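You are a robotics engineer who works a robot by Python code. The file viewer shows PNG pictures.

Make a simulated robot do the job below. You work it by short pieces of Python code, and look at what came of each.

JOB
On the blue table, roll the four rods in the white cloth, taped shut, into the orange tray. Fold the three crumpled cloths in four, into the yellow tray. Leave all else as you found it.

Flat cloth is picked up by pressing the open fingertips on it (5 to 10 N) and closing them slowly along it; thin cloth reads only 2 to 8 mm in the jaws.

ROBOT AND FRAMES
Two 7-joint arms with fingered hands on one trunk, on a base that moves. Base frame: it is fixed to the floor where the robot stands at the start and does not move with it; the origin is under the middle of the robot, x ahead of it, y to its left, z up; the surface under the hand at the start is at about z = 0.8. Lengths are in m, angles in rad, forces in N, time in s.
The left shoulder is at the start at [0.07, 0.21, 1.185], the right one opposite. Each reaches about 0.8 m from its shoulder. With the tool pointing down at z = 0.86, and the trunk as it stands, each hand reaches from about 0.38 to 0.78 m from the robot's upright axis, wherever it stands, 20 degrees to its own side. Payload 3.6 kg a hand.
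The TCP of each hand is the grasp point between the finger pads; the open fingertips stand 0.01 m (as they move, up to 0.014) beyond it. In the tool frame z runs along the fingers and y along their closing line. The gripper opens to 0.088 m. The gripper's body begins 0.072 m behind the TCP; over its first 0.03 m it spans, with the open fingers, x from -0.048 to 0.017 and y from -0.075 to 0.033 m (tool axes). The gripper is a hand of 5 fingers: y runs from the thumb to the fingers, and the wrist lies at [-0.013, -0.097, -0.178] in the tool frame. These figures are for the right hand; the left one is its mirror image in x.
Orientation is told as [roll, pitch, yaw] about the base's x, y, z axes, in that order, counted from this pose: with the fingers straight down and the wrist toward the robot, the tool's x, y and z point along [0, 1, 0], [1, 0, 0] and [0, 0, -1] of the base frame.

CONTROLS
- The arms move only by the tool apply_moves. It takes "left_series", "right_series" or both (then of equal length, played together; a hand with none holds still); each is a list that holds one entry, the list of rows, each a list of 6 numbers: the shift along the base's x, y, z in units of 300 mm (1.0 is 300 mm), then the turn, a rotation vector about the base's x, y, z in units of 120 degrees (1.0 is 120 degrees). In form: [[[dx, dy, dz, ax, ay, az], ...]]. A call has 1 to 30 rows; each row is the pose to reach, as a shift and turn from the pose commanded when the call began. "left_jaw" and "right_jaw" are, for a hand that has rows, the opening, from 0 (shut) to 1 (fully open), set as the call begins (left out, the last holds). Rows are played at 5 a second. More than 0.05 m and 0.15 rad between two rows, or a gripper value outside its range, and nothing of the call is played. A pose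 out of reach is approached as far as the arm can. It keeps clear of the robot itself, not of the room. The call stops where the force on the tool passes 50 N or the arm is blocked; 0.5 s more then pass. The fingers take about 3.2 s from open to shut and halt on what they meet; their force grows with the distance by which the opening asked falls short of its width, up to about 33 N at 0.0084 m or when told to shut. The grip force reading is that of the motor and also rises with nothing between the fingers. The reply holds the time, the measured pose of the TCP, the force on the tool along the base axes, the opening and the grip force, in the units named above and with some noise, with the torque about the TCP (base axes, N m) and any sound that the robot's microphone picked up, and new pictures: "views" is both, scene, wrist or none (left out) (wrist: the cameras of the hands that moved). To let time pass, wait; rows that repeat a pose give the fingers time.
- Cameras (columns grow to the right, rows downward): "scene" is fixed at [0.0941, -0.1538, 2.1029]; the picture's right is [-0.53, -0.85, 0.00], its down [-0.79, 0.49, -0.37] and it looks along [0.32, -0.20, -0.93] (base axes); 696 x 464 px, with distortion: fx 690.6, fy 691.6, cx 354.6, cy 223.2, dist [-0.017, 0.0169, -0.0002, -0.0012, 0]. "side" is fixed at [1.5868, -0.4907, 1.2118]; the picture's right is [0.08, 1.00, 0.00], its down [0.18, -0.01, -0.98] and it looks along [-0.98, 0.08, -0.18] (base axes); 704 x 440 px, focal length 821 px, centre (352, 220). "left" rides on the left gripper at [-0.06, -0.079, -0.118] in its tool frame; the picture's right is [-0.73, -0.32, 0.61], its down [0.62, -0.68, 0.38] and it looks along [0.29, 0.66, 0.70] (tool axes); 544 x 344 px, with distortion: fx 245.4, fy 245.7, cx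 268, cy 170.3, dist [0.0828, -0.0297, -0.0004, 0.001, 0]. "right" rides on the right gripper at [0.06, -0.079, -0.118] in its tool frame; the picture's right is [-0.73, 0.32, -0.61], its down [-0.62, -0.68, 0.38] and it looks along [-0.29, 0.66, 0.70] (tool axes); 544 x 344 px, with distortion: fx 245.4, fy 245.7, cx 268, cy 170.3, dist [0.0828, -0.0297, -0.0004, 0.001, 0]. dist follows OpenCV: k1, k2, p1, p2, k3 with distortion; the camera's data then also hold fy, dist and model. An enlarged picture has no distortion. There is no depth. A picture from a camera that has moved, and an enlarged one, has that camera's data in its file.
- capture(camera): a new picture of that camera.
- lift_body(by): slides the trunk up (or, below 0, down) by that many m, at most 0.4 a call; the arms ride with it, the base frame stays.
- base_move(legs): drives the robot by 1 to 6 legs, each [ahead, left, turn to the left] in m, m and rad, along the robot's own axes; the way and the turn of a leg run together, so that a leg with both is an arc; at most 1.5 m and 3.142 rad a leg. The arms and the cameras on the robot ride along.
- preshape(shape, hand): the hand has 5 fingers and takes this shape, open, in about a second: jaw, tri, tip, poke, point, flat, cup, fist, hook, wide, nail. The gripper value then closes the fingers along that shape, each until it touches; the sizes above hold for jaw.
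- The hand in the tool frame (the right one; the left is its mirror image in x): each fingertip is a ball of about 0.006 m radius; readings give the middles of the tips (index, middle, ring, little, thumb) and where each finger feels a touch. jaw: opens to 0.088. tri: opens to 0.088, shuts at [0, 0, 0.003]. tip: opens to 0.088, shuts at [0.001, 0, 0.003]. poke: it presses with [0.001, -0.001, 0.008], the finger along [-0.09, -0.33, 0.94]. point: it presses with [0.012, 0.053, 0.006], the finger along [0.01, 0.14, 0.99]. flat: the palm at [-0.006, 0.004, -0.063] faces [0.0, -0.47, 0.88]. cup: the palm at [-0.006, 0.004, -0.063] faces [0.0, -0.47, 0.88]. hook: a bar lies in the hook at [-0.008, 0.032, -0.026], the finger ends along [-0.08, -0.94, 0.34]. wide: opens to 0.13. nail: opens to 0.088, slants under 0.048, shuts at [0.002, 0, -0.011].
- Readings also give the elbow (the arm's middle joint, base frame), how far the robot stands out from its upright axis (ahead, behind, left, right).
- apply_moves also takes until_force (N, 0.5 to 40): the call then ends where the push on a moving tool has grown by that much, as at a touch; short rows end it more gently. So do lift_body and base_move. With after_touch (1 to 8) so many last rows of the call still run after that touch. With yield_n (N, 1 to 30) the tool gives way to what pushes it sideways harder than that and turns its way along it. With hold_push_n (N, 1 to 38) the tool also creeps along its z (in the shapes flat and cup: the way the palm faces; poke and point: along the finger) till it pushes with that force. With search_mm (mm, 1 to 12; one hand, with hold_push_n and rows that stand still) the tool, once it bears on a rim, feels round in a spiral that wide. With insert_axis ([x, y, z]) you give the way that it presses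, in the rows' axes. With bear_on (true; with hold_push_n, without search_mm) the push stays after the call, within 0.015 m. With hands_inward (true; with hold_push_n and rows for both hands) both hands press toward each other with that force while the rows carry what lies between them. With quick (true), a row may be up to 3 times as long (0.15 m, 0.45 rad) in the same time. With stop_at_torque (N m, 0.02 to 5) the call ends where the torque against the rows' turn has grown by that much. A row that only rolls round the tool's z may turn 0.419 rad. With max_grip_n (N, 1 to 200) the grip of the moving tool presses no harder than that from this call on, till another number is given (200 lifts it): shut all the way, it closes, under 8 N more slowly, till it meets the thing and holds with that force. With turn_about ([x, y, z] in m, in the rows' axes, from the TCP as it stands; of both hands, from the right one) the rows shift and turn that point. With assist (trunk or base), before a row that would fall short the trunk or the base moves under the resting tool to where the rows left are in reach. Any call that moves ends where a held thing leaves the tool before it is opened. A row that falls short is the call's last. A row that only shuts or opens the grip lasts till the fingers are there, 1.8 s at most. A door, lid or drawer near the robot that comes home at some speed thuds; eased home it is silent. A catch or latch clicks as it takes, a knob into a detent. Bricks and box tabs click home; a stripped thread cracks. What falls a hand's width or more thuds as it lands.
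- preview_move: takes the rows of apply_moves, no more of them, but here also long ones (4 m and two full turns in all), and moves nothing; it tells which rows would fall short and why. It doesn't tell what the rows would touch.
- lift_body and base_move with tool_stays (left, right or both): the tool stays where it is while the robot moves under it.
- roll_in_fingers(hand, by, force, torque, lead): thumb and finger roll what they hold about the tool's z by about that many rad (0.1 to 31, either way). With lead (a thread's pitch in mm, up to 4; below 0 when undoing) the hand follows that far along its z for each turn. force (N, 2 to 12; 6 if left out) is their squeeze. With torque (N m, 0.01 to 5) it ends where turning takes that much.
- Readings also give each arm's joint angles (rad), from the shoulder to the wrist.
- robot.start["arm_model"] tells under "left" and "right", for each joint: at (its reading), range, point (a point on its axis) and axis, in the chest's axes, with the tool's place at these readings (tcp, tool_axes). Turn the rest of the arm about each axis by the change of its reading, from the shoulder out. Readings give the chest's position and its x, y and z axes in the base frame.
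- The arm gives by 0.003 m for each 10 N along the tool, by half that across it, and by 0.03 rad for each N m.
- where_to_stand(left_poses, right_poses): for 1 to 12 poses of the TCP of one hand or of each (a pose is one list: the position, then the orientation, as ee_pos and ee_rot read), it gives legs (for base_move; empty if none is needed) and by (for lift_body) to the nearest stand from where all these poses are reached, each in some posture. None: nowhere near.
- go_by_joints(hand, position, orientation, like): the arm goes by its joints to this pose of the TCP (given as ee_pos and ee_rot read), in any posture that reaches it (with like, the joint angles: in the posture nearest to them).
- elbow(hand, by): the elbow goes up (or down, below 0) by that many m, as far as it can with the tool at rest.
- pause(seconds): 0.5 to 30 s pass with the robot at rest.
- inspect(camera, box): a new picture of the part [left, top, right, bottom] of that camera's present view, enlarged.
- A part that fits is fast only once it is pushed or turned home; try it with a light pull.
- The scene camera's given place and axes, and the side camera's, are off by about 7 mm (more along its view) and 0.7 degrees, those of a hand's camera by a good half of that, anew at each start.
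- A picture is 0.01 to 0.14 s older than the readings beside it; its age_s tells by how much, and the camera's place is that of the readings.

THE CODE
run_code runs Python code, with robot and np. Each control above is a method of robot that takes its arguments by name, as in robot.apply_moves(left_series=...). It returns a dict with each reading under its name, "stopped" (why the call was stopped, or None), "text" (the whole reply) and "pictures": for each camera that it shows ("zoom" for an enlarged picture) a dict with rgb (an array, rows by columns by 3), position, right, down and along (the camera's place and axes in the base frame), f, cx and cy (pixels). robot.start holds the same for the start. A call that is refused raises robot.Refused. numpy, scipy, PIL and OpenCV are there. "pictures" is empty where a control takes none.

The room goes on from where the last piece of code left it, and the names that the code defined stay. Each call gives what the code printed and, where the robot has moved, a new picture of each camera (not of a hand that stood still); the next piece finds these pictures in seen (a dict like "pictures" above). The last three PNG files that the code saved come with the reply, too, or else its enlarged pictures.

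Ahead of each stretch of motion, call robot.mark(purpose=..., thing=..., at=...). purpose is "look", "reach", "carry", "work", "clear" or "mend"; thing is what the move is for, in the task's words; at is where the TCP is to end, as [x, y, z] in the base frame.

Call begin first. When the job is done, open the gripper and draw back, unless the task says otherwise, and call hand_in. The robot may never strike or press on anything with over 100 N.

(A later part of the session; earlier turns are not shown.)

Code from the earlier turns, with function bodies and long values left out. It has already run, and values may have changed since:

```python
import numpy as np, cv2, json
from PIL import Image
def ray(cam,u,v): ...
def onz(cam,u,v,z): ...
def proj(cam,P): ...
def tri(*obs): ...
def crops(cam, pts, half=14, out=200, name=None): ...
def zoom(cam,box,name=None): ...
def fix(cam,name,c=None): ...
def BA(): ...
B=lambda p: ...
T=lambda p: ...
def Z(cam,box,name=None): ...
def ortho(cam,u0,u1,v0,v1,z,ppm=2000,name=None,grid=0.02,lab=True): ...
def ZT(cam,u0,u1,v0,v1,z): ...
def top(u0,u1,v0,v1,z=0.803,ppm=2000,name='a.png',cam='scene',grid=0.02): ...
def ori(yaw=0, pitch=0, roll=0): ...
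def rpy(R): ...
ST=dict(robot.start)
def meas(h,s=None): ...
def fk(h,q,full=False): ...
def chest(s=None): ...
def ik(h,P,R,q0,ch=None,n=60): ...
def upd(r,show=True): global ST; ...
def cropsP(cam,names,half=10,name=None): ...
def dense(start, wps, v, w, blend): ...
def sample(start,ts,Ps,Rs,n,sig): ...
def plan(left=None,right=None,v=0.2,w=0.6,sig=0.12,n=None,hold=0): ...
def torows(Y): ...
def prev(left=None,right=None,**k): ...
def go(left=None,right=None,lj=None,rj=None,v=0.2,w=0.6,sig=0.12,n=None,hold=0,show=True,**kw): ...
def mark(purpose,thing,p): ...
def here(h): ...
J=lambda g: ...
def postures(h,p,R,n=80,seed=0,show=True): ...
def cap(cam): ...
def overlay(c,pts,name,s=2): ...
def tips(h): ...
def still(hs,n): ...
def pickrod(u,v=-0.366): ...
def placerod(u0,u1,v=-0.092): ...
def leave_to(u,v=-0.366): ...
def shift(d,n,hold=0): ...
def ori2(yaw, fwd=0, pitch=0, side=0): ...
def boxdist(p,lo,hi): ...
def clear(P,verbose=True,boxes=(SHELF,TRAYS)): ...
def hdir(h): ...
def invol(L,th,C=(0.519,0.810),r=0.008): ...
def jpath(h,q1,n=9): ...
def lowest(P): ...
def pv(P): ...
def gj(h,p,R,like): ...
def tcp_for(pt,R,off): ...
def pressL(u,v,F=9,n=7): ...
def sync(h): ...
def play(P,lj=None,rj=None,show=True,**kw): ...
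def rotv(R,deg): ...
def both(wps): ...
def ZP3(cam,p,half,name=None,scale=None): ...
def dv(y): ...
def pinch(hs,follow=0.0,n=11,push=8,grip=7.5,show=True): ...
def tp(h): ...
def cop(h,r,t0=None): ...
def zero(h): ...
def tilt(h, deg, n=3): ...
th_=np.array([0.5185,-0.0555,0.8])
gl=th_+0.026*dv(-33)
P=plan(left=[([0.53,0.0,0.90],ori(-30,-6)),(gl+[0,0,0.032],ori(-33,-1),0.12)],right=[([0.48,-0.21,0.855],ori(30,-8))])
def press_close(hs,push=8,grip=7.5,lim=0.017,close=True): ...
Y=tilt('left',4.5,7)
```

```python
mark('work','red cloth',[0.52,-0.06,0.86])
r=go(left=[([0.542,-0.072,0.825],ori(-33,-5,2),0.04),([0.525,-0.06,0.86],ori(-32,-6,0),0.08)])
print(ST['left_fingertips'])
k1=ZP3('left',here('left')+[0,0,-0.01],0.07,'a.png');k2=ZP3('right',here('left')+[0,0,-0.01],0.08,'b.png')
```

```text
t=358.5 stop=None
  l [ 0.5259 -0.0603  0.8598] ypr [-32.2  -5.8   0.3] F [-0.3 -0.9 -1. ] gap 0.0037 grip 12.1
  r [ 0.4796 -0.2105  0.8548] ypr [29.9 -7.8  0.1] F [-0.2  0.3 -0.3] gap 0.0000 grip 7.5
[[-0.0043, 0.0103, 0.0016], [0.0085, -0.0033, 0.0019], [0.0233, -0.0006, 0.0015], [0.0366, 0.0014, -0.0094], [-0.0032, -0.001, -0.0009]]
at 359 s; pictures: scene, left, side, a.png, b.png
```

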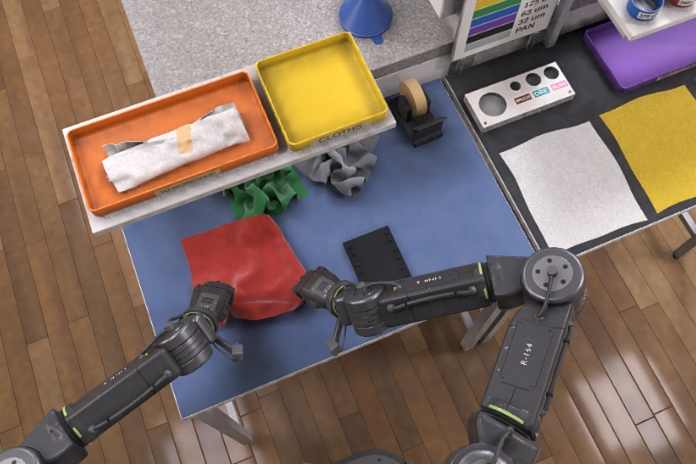

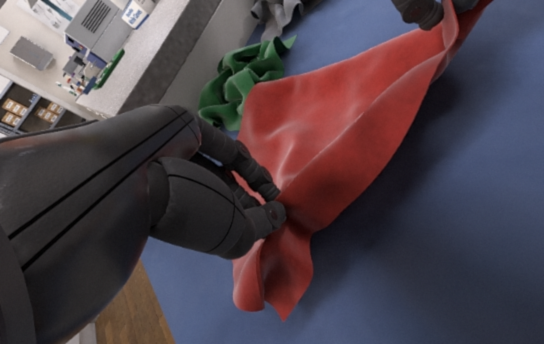

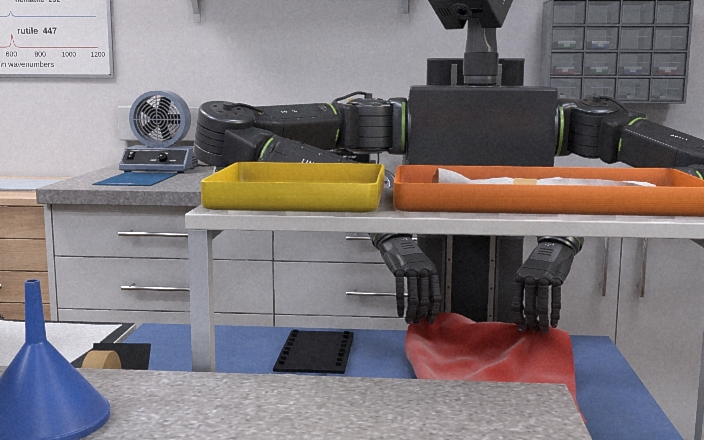

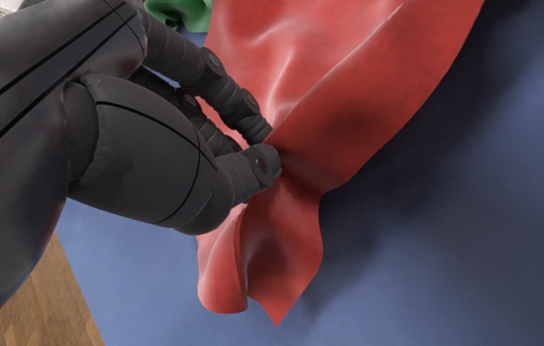

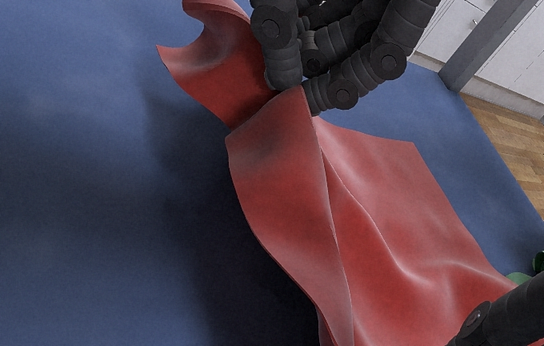

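```python
P=plan(left=[([0.49,-0.05,0.95],ori(-28,-10)),([0.46,-0.045,1.075],ori(-25,-12))],right=[([0.475,-0.21,0.95],ori(28,-10)),([0.46,-0.208,1.075],ori(25,-12))],v=0.15)
pv(P)
mark('work','red cloth',[0.46,-0.208,1.075])
r=play(P)
print(r['left_joint angles'],r['right_joint angles'])
k1=ZP3('side',[0.47,-0.12,0.96],0.18,'a.png');k2=ZP3('scene',[0.47,-0.12,0.92],0.16,'b.png')
```

```text
['every row is in reach'] 10
left shelf clearance (np.float64(0.115), 5, 5) ik err 0.0001 q [ 1.71  0.76 -1.26  2.27  1.16 -1.41  1.09] elbow [0.3163 0.3022 1.1486]
right shelf clearance (np.float64(0.125), 5, 5) ik err 0.0001 q [ 2.12  0.98 -1.7   2.31  1.3  -1.1   1.04] elbow [ 0.2467 -0.5495  1.2053]
hands apart 0.085 0
left table clearance (np.float64(0.066), 0, 5)
right table clearance (np.float64(0.062), 0, 5)
t=361.2 stop=None
  l [ 0.461  -0.0451  1.0742] ypr [-25.1 -11.9   0.3] F [ 0.4 -1.3 -0.9] gap 0.0036 grip 11.9
  r [ 0.4597 -0.2081  1.0745] ypr [ 24.7 -12.    0. ] F [-0.5  0.6 -0.1] gap 0.0000 grip 8.3
[2.007, 0.799, -1.576, 2.271, 1.229, -1.211, 1.171] [2.121, 0.977, -1.7, 2.316, 1.295, -1.107, 1.061]
at 362 s; pictures: scene, right, left, side, a.png, b.png
```

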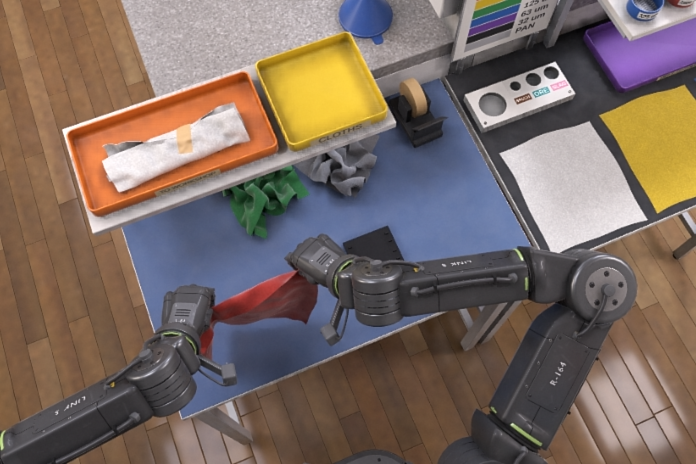

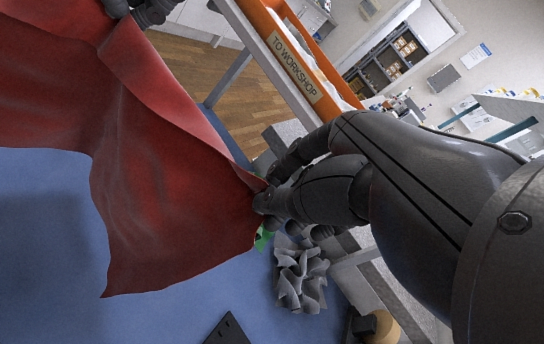

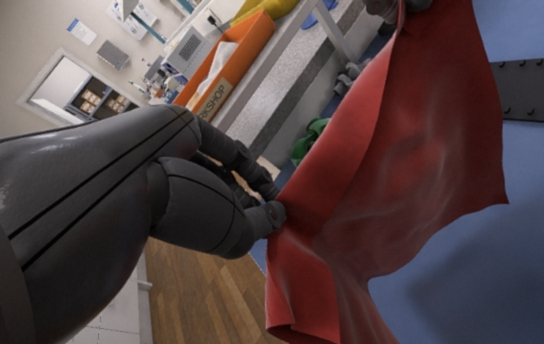

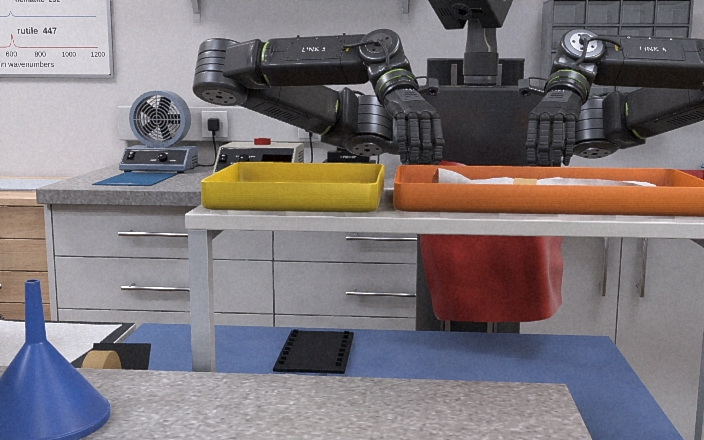

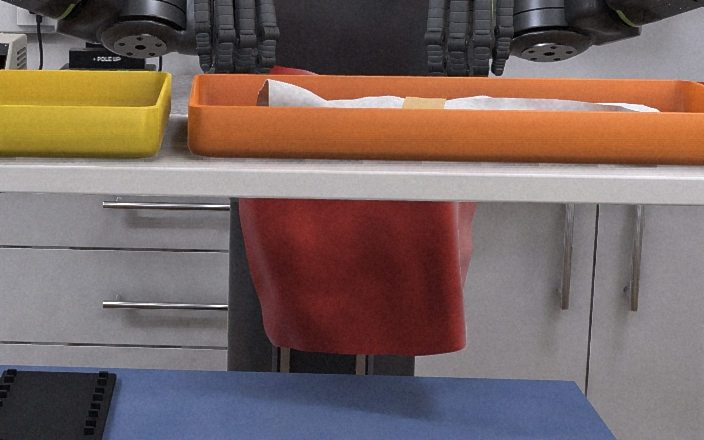

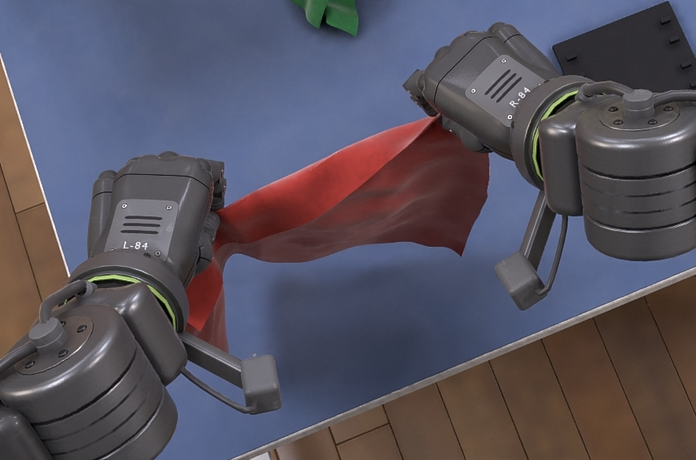

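```python
cl_=cap('left');cr_=cap('right');cs_=cap('scene')
for nm,ob in dict(BR=[(cr_,101,297),(cl_,508,203),(k2,462,254)],bend=[(cr_,92,157),(cl_,368,280),(k2,228,257)]).items():
    p,e=tri(*ob);print(nm,T(p).round(4),e)
k3=ZP3('scene',[0.43,-0.04,0.9],0.08,'a.png')
Image.fromarray(cl_['rgb']).resize((1088,688),Image.BICUBIC).save('b.png');Image.fromarray(cr_['rgb']).resize((1088,688),Image.BICUBIC).save('c.png')
```

```text
BR [ 0.4436 -0.1865  0.8468] [0.0012, 0.0008, 0.0011]
bend [ 0.5022 -0.036   0.8689] [0.0021, 0.0021, 0.0038]
at 364 s; pictures: a.png, b.png, c.png
```

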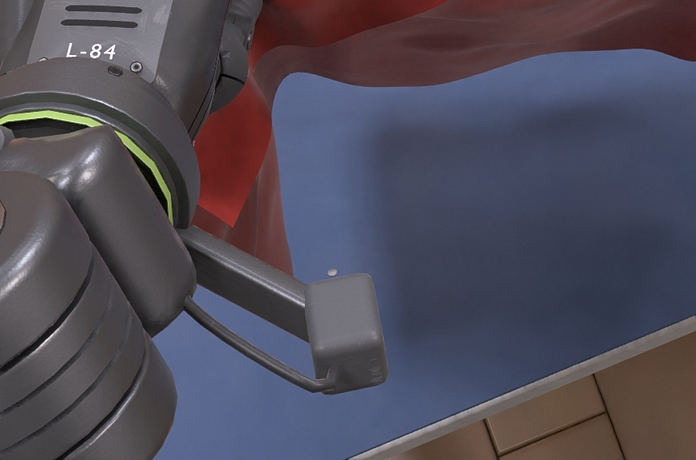

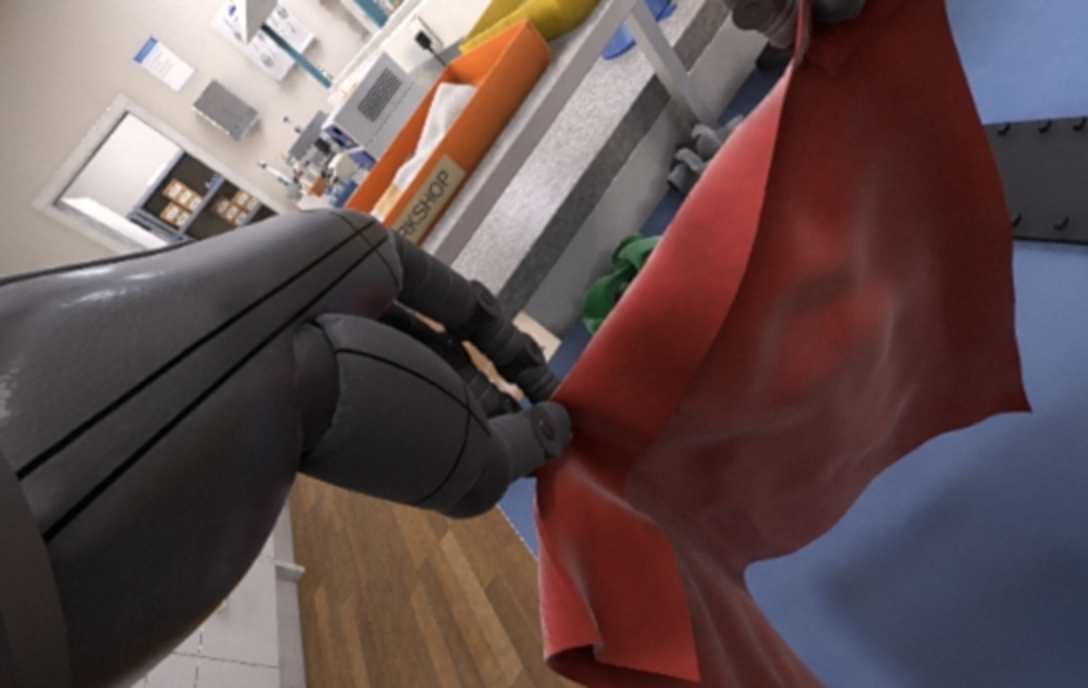

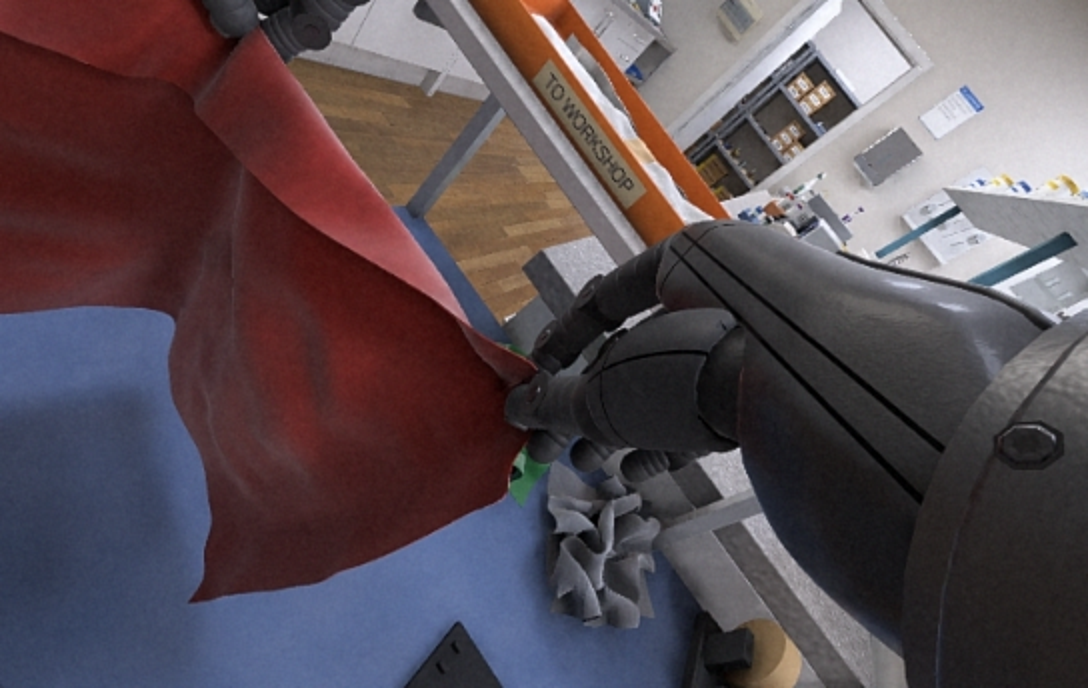

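```python
def two(wl,sep,yl,yr,pl=None):
    # wl: list of (u, v_mid, z, pitch[,speed]); returns waypoints for both
    Lw=[([w[0],w[1]+sep/2,w[2]],ori(yl,w[3]))+tuple(w[4:]) for w in wl]
    Rw=[([w[0],w[1]-sep/2,w[2]],ori(yr,w[3]))+tuple(w[4:]) for w in wl]
    return Lw,Rw
Lw,Rw=two([(0.455,-0.075,1.065,-12),(0.46,-0.09,1.03,-12),(0.485,-0.135,1.0,-12),(0.54,-0.15,0.965,-12),(0.61,-0.15,0.92,-12)],0.165,-40,30)
P=plan(left=Lw,right=Rw,v=0.1,w=0.7)
pv(P)
mark('work','red cloth',Rw[-1][0])
r=play(P)
top(0.36,0.70,-0.33,0.1,0.803,2000,'c.png');
for nm,c in(('a.png','left'),('b.png','right')): Image.fromarray(cap(c)['rgb']).resize((1088,688),Image.BICUBIC).save(nm)
```

```text
['every row is in reach'] 17
left shelf clearance (np.float64(0.047), 15, 3) ik err 0.0002 q [ 1.62  0.6  -1.74  1.65  1.16 -0.65  0.59] elbow [0.347  0.2615 1.1143]
right shelf clearance (np.float64(0.049), 16, 3) ik err 0.0001 q [ 1.74  0.83 -1.9   1.77  1.11 -0.6   0.72] elbow [ 0.3054 -0.5166  1.1368]
hands apart 0.09 16
left table clearance (np.float64(0.123), 16, 5)
right table clearance (np.float64(0.123), 16, 5)
t=368.7 stop=None
  l [ 0.6103 -0.0671  0.9194] ypr [-39.9 -11.8   0.1] F [-0.1 -1.9 -0.6] gap 0.0036 grip 12.1
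  r [ 0.6098 -0.2317  0.9203] ypr [ 29.8 -12.1  -0.2] F [-0.9  0.3  0.1] gap 0.0000 grip 7.3
at 369 s; pictures: scene, right, left, side, c.png, a.png, b.png
```

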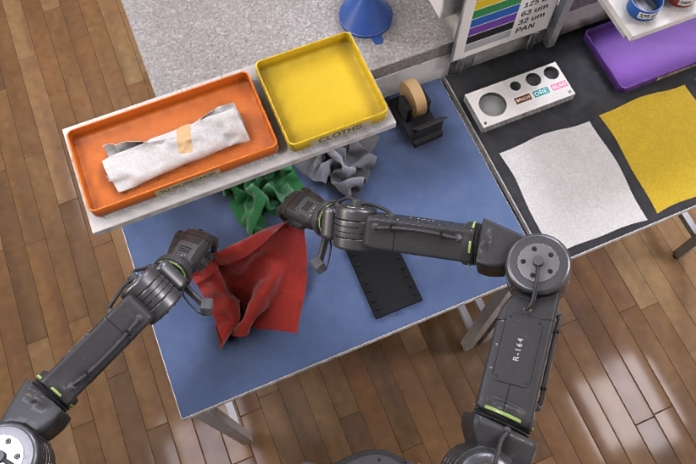

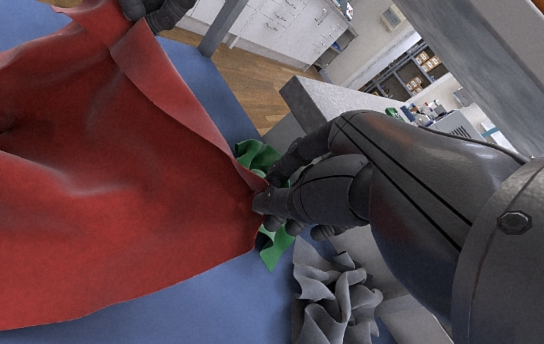

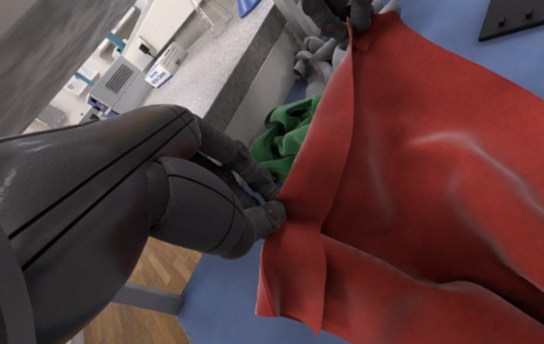

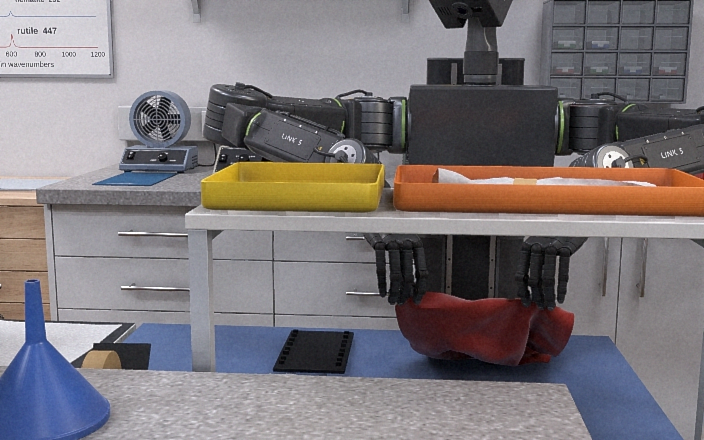

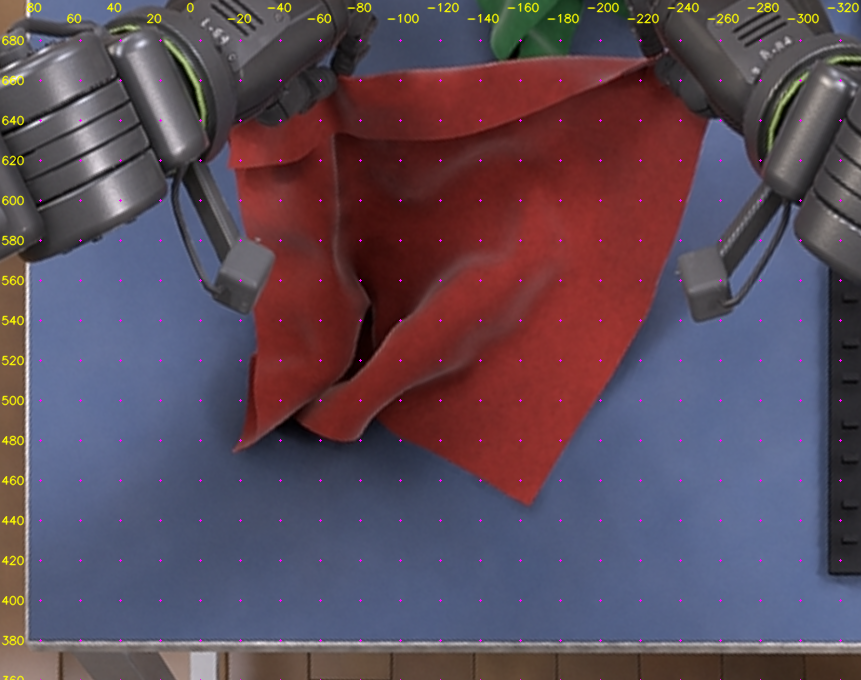

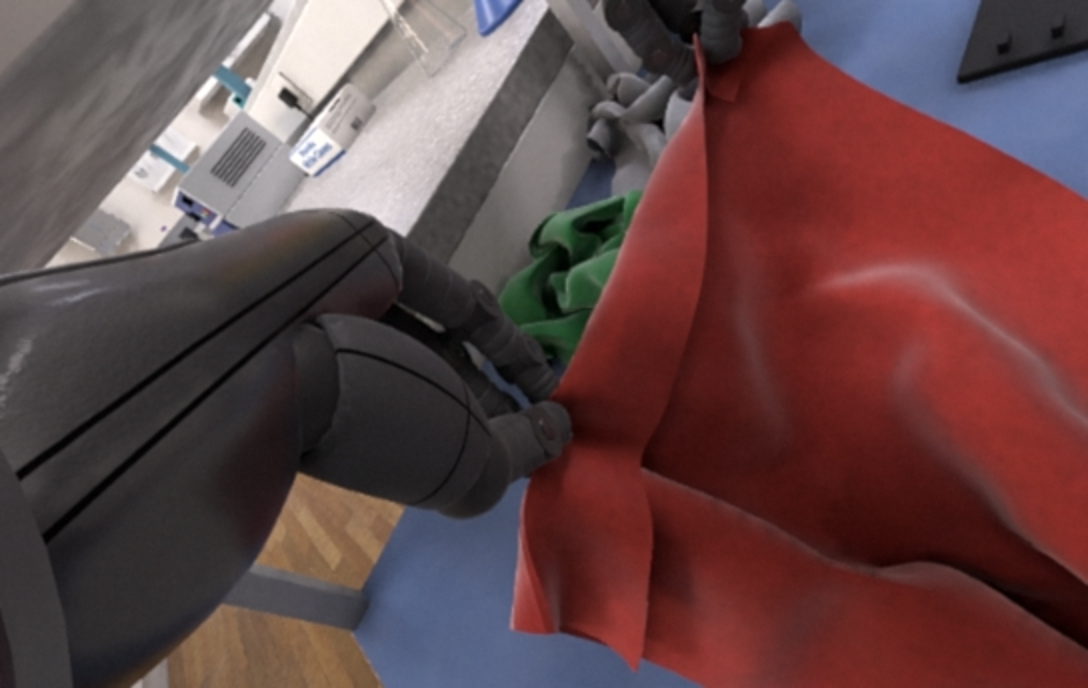

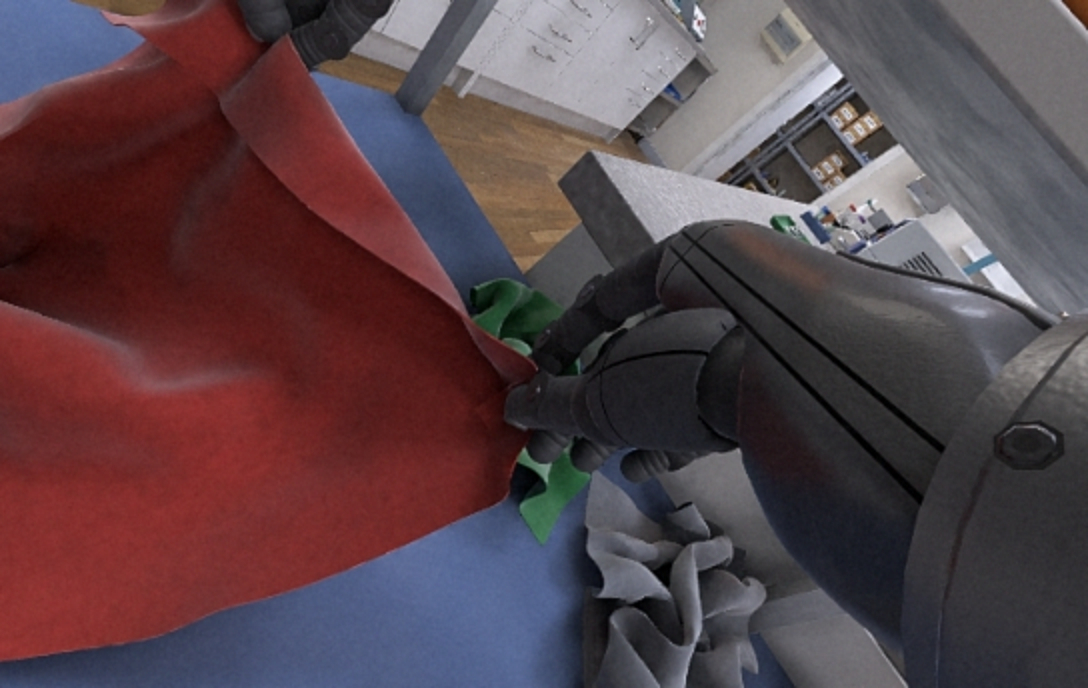

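```python
Lw=[([0.56,-0.01,0.935],ori(-40,-10)),([0.47,-0.005,0.90],ori(-35,-5)),([0.43,-0.012,0.855],ori(-28,0)),([0.432,-0.014,0.83],ori(-25,2),0.06),([0.455,-0.018,0.816],ori(-25,2),0.05)]
Rw=[([0.56,-0.175,0.935],ori(30,-10)),([0.47,-0.17,0.90],ori(30,-8)),([0.44,-0.176,0.86],ori(30,-6)),([0.44,-0.178,0.845],ori(30,-6),0.036),([0.445,-0.18,0.835],ori(30,-6),0.02)]
P=plan(left=Lw,right=Rw,v=0.12,w=0.7)
pv(P)
mark('mend','red cloth',Lw[-1][0])
r=play(P)
k1=ZP3('left',here('left'),0.07,'a.png');k2=ZP3('right',here('left'),0.08,'b.png');top(0.36,0.70,-0.33,0.1,0.803,2000,'c.png');
```

```text
['every row is in reach'] 17
left shelf clearance (np.float64(0.048), 0, 3) ik err 0.0002 q [ 1.45  0.78 -1.83  2.18  0.71 -1.06  1.22] elbow [0.3135 0.3074 1.0712]
right shelf clearance (np.float64(0.05), 0, 3) ik err 0.0002 q [ 1.53  0.85 -1.94  2.29  0.52 -0.96  1.31] elbow [ 0.3017 -0.5228  1.0903]
hands apart 0.089 4
left table clearance (np.float64(0.01), 16, 5)
right table clearance (np.float64(0.034), 16, 5)
t=372.6 stop=None
  l [ 0.4547 -0.018   0.8159] ypr [-25.1   2.2   0.2] F [-2.  -1.5  1.9] gap 0.0037 grip 12.0
  r [ 0.4443 -0.1797  0.8351] ypr [29.8 -6.1 -0.1] F [-0.7  0.4  0.4] gap 0.0000 grip 7.6
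at 373 s; pictures: scene, right, left, side, a.png, b.png, c.png
```

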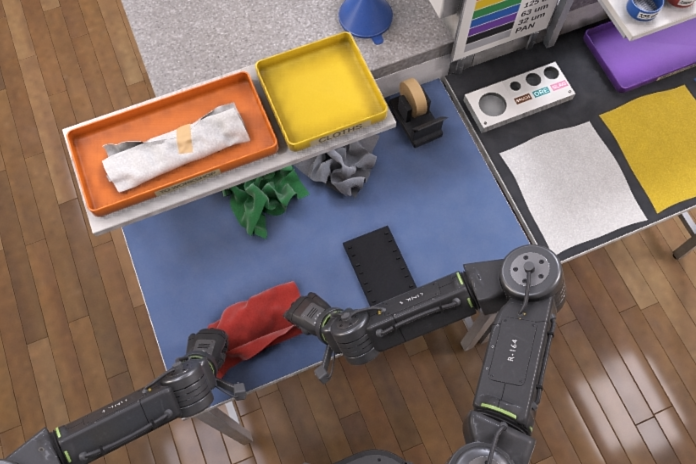

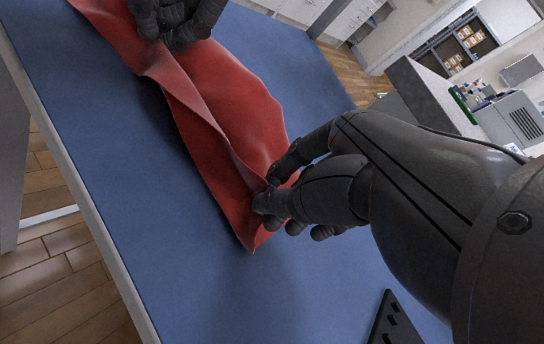

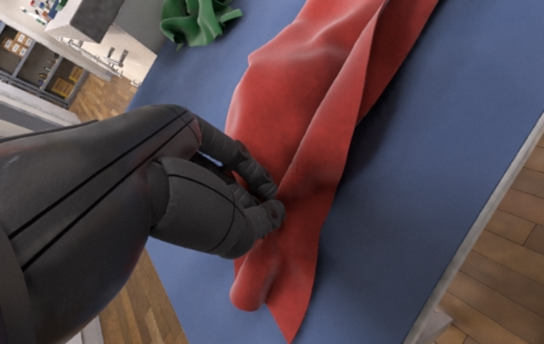

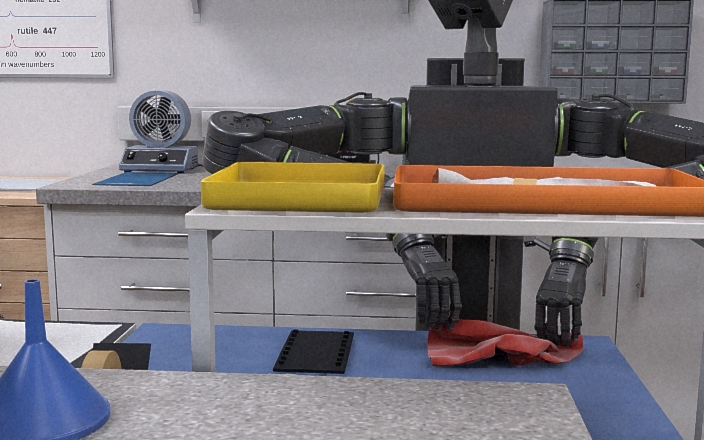

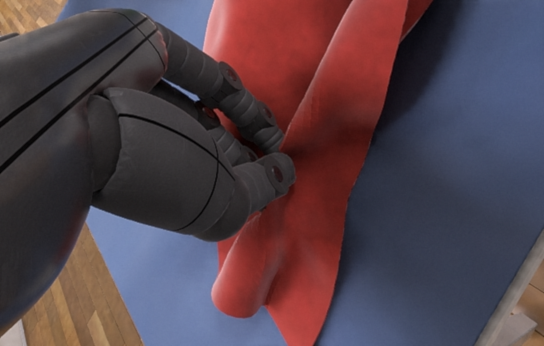

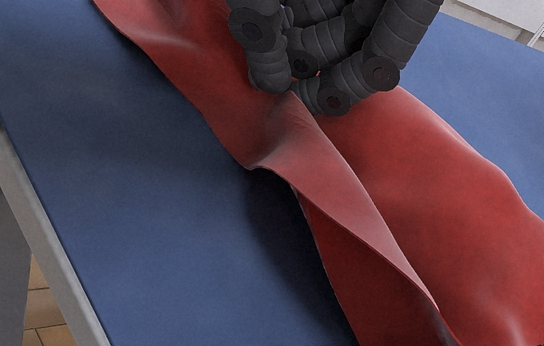

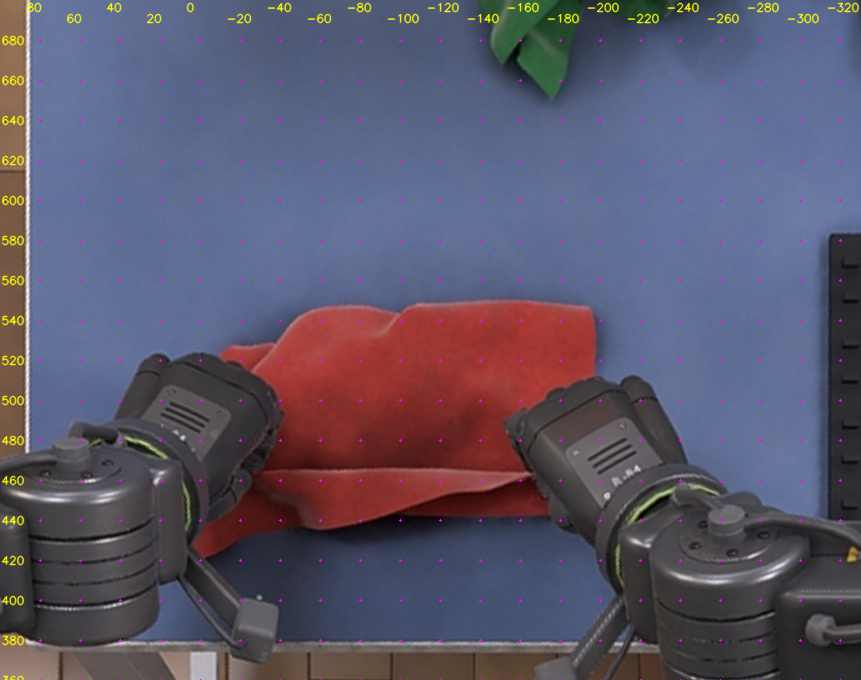

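```python
r=go(left=[([0.455,-0.018,0.82],ori(-25,2),0.008),([0.45,-0.005,0.85],ori(-32,0),0.05)],lj=J(0.04))
k1=ZP3('left',[0.43,0.0,0.81],0.07,'a.png');k2=ZP3('right',[0.43,0.0,0.81],0.07,'b.png');print(ST['left_fingertips'])
```

```text
t=375.4 stop=None
  l [ 0.4498 -0.0052  0.8491] ypr [-31.9   0.2   0.3] F [-0.4 -0.8 -0.8] gap 0.0386 grip 0.1
  r [ 0.4443 -0.1793  0.8352] ypr [29.8 -6.1 -0.2] F [-0.8  0.4  0.5] gap 0.0000 grip 7.8
[[-0.0051, 0.0255, 0.0036], [0.0086, 0.0252, 0.0039], [0.0233, 0.0255, 0.0001], [0.0362, 0.0284, -0.01], [-0.0004, -0.0265, 0.0031]]
at 375 s; pictures: scene, left, side, a.png, b.png
```

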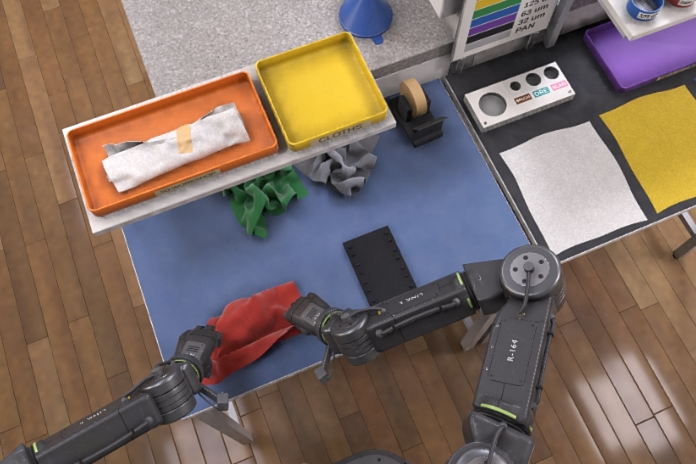

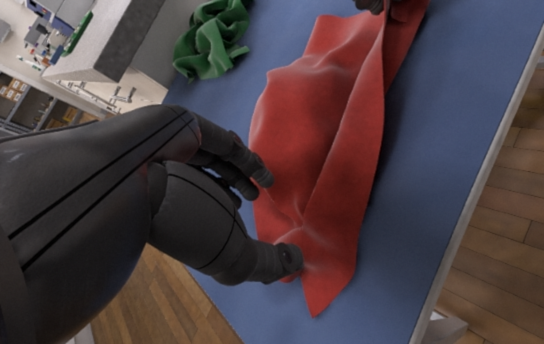

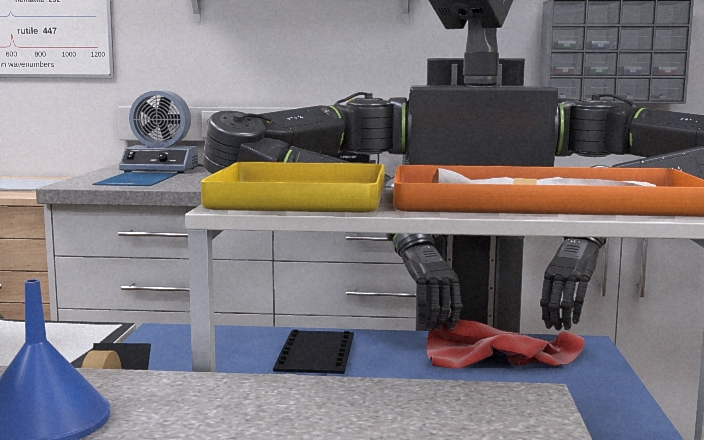

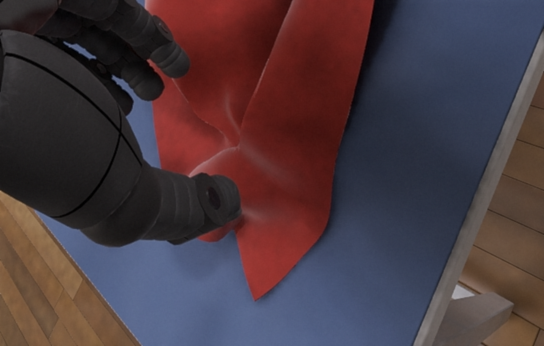

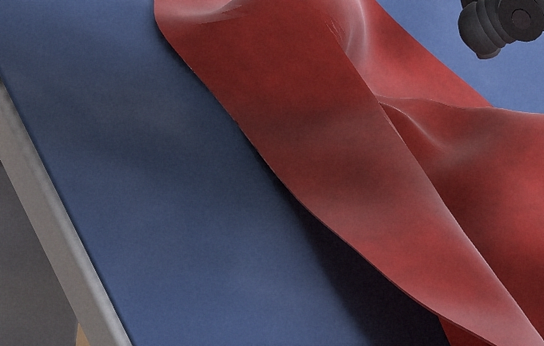

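```python
for x,y in [(254,300),(290,272),(325,232),(335,180),(352,100),(244,270),(236,235),(237,147)]: print('L',x,y,T(onz(k1,x,y,0.802)).round(4))
k3=ZP3('side',[0.45,-0.0,0.82],0.05,'a.png');k4=ZP3('scene',[0.45,-0.03,0.81],0.07,'b.png')
ortho(cap('left'),0.37,0.55,-0.12,0.09,0.802,4000,'c.png',0.01);
```

```text
L 254 300 [0.4247 0.04   0.802 ]
L 290 272 [0.4171 0.0242 0.802 ]
L 325 232 [0.4118 0.006  0.802 ]
L 335 180 [ 0.4158 -0.0115  0.802 ]
L 352 100 [ 0.422  -0.0409  0.802 ]
L 244 270 [0.4329 0.0339 0.802 ]
L 236 235 [0.4419 0.0252 0.802 ]
L 237 147 [ 0.4587 -0.005   0.802 ]
at 375 s; pictures: a.png, b.png, c.png
```

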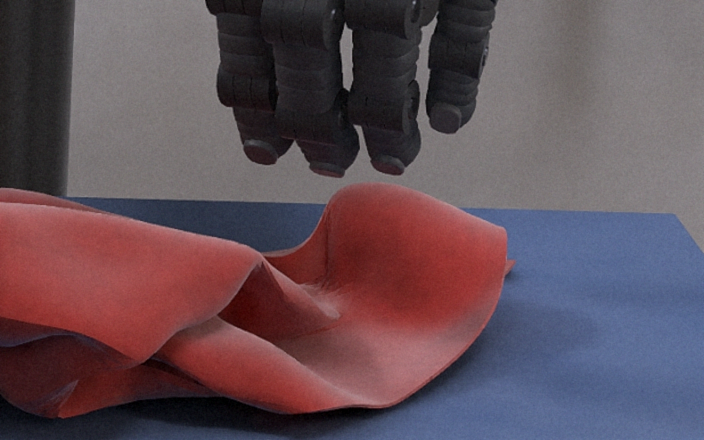

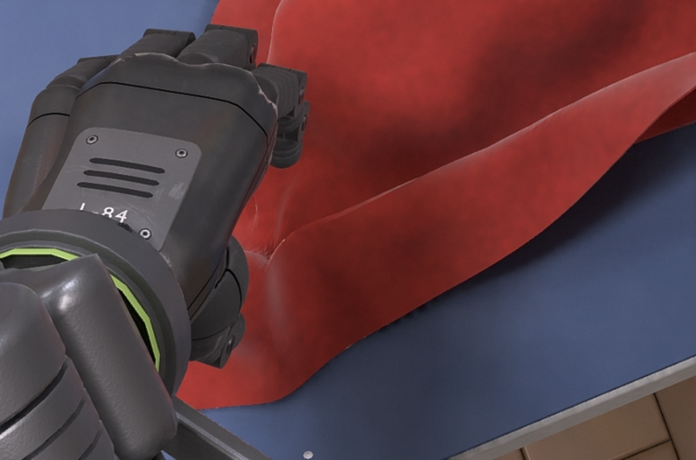

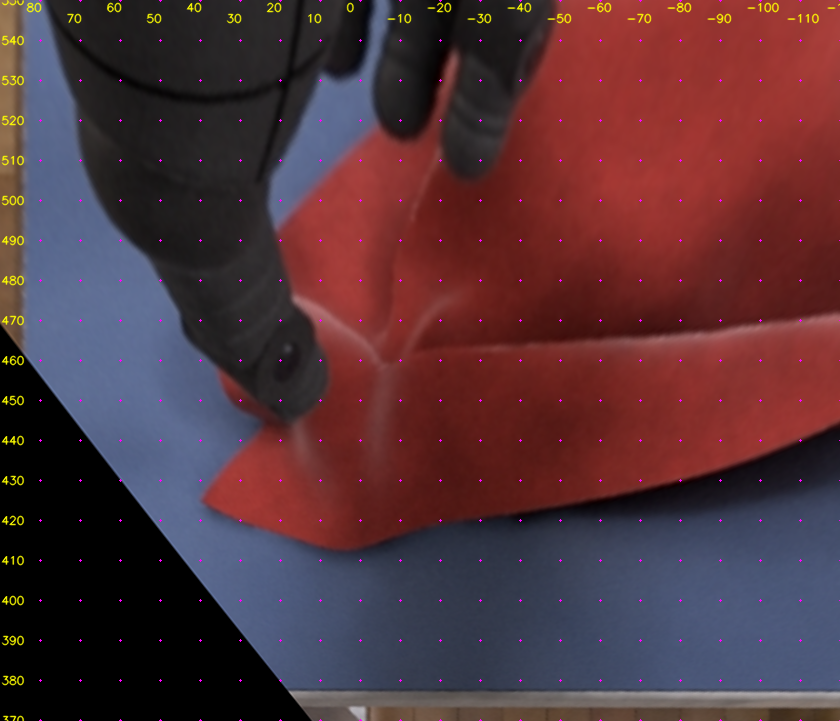

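```python
def press_level(hs,push=7,lim=0.011,maxit=3,tgt=0.0):
    z={h:zero(h) for h in hs}
    r=play(still(hs,3),hold_push_n=push,show=False)
    for it in range(maxit+1):
        c={h:cop(h,r,z[h]) for h in hs};print('cop',{h:(c[h][0],c[h][1][2]) for h in hs},[r.get(h+'_touch') for h in hs])
        e={h:c[h][0][1]-tgt for h in hs}
        if all(abs(e[h])<lim for h in hs) or it==maxit: break
        r=play({h:tilt(h,(np.clip(e[h]/0.022,-1.2,1.2) if abs(e[h])>=lim else 0),2) for h in hs},hold_push_n=push,show=False)
    return r
def close(hs,push=7,grip=7.9,follow=0.004,n=10):
    kw={('lj' if h=='left' else 'rj'):0 for h in hs}
    r=play({h:shift(hdir(h)*follow,n) for h in hs},hold_push_n=push,max_grip_n=grip,**kw)
    for h in hs: print(h,ST[h+'_fingertips'])
    return r
gl=np.array([0.4255,0.031,0.8])+0.026*dv(-85)
P=plan(left=[(gl+[0,0,0.045],ori(-85,-1.5)),(gl+[0,0,0.0125],ori(-85,-1.5),0.05)],w=0.8);pv(P)
mark('mend','red cloth',gl+[0,0,0.011])
r=play(P)
r=press_level(['left'])
k1=ZP3('left',gl+[0,0,0.01],0.06,'a.png');k2=ZP3('right',gl+[0,0,0.01],0.06,'b.png');print(tp('left'))
```

```text
['every row is in reach'] 11
left shelf clearance (np.float64(0.18), 6, 0) ik err 0.0002 q [ 1.56  0.92 -1.96  2.    1.79 -0.62 -0.63] elbow [0.286  0.3382 1.0934]
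left table clearance (np.float64(0.009), 10, 5)
Traceback (most recent call last):
  File "code132", line 18, in <module>
    r=play(P)
  File "code89", line 6, in play
    r=upd(robot.apply_moves(**a,**kw),show)
          ~~~~~~~~~~~~~~~~~^^^^^^^^^^
Refused: row 3 steps farther than a row can; nothing moved
at 375 s; pictures: scene, side
```

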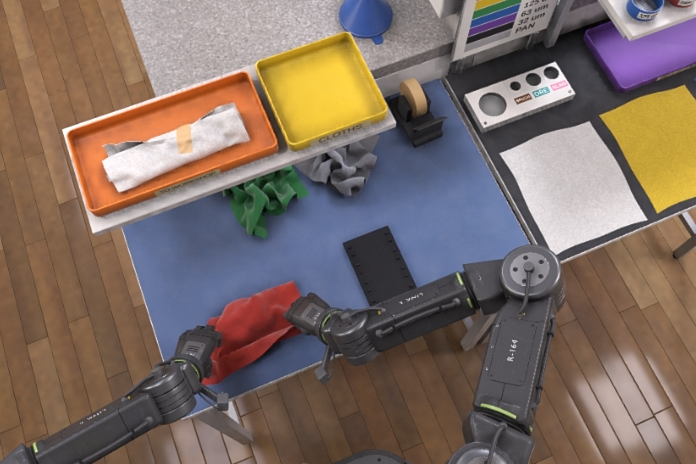

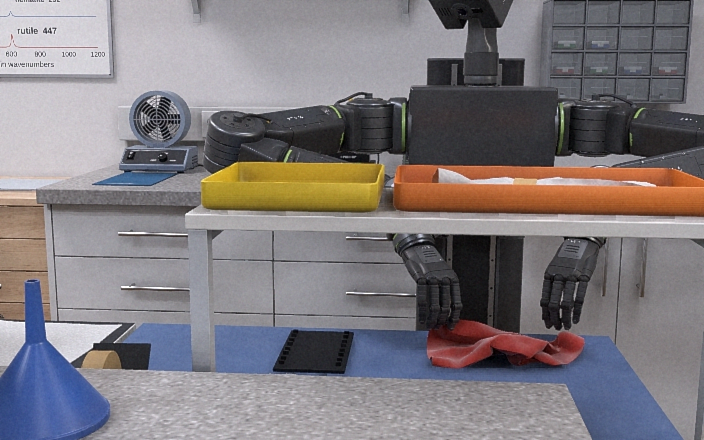

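```python
P=plan(left=[(gl+[0,0,0.045],ori(-85,-1.5)),(gl+[0,0,0.0125],ori(-85,-1.5),0.05)],w=0.68)
r=play(P)
r=press_level(['left'])
k1=ZP3('left',gl+[0,0,0.01],0.06,'a.png');k2=ZP3('right',gl+[0,0,0.01],0.06,'b.png');print(tp('left'))
```

```text
t=378.3 stop=None
  l [0.4279 0.0051 0.8123] ypr [-84.9  -1.6   0. ] F [-0.5 -2.2  1.5] gap 0.0388 grip 0.1
  r [ 0.4442 -0.1795  0.8352] ypr [29.8 -6.1 -0.2] F [-0.7  0.3  0.3] gap 0.0000 grip 7.5
cop {'left': (array([-0.0039, -0.024 ]), np.float64(-5.4))} [None]
cop {'left': (array([-0.015,  0.016]), np.float64(-3.2))} [None]
cop {'left': (array([-0.0118, -0.0211]), np.float64(-6.6))} [None]
cop {'left': (array([0.0028, 0.0081]), np.float64(-5.0))} [None]
[[ 0.4251 -0.0208  0.807 ]
 [ 0.4389 -0.0205  0.8074]
 [ 0.4529 -0.0198  0.8098]
 [ 0.4664 -0.02    0.8207]
 [ 0.4252  0.0315  0.8073]]
at 382 s; pictures: scene, left, side, a.png, b.png
```

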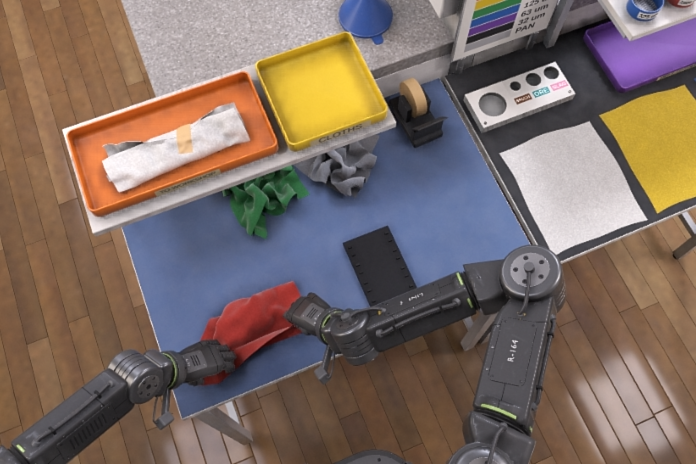

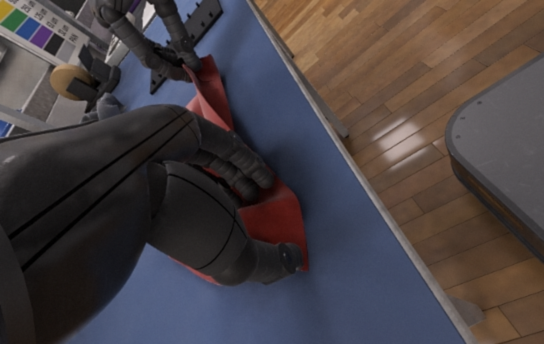

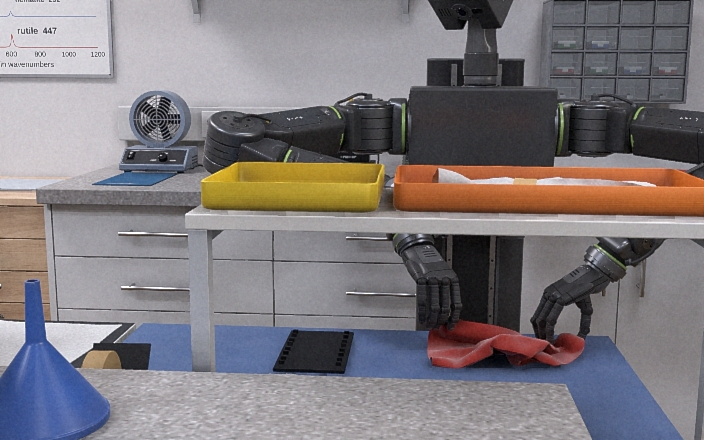

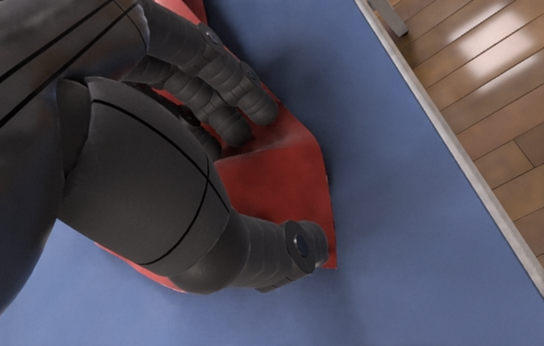

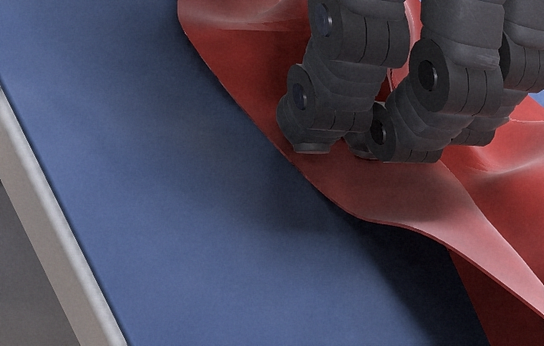

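```python
r=close(['left'])
k1=ZP3('left',gl+[0,0,0.01],0.05,'a.png');k2=ZP3('right',gl+[0,0,0.01],0.06,'b.png');print(tp('left'))
```

```text
t=386.0 stop=None
  l [0.4277 0.0016 0.8101] ypr [-85.   -0.3   0.1] F [-2.3  0.9  7.3] gap 0.0034 grip 7.9
  r [ 0.4444 -0.1789  0.8351] ypr [29.9 -6.1 -0.2] F [-0.4  0.7  0.2] gap 0.0000 grip 7.4
left [[-0.0041, 0.0023, 0.0033], [0.009, 0.0109, 0.0024], [0.0228, 0.0027, 0.0009], [0.0353, 0.0037, -0.0102], [0.0008, -0.0074, 0.0024]]
[[ 0.4238 -0.0011  0.8068]
 [ 0.4376 -0.0085  0.8078]
 [ 0.4506  0.0009  0.8093]
 [ 0.4631  0.0011  0.8204]
 [ 0.4278  0.009   0.8077]]
at 386 s; pictures: scene, left, side, a.png, b.png
```

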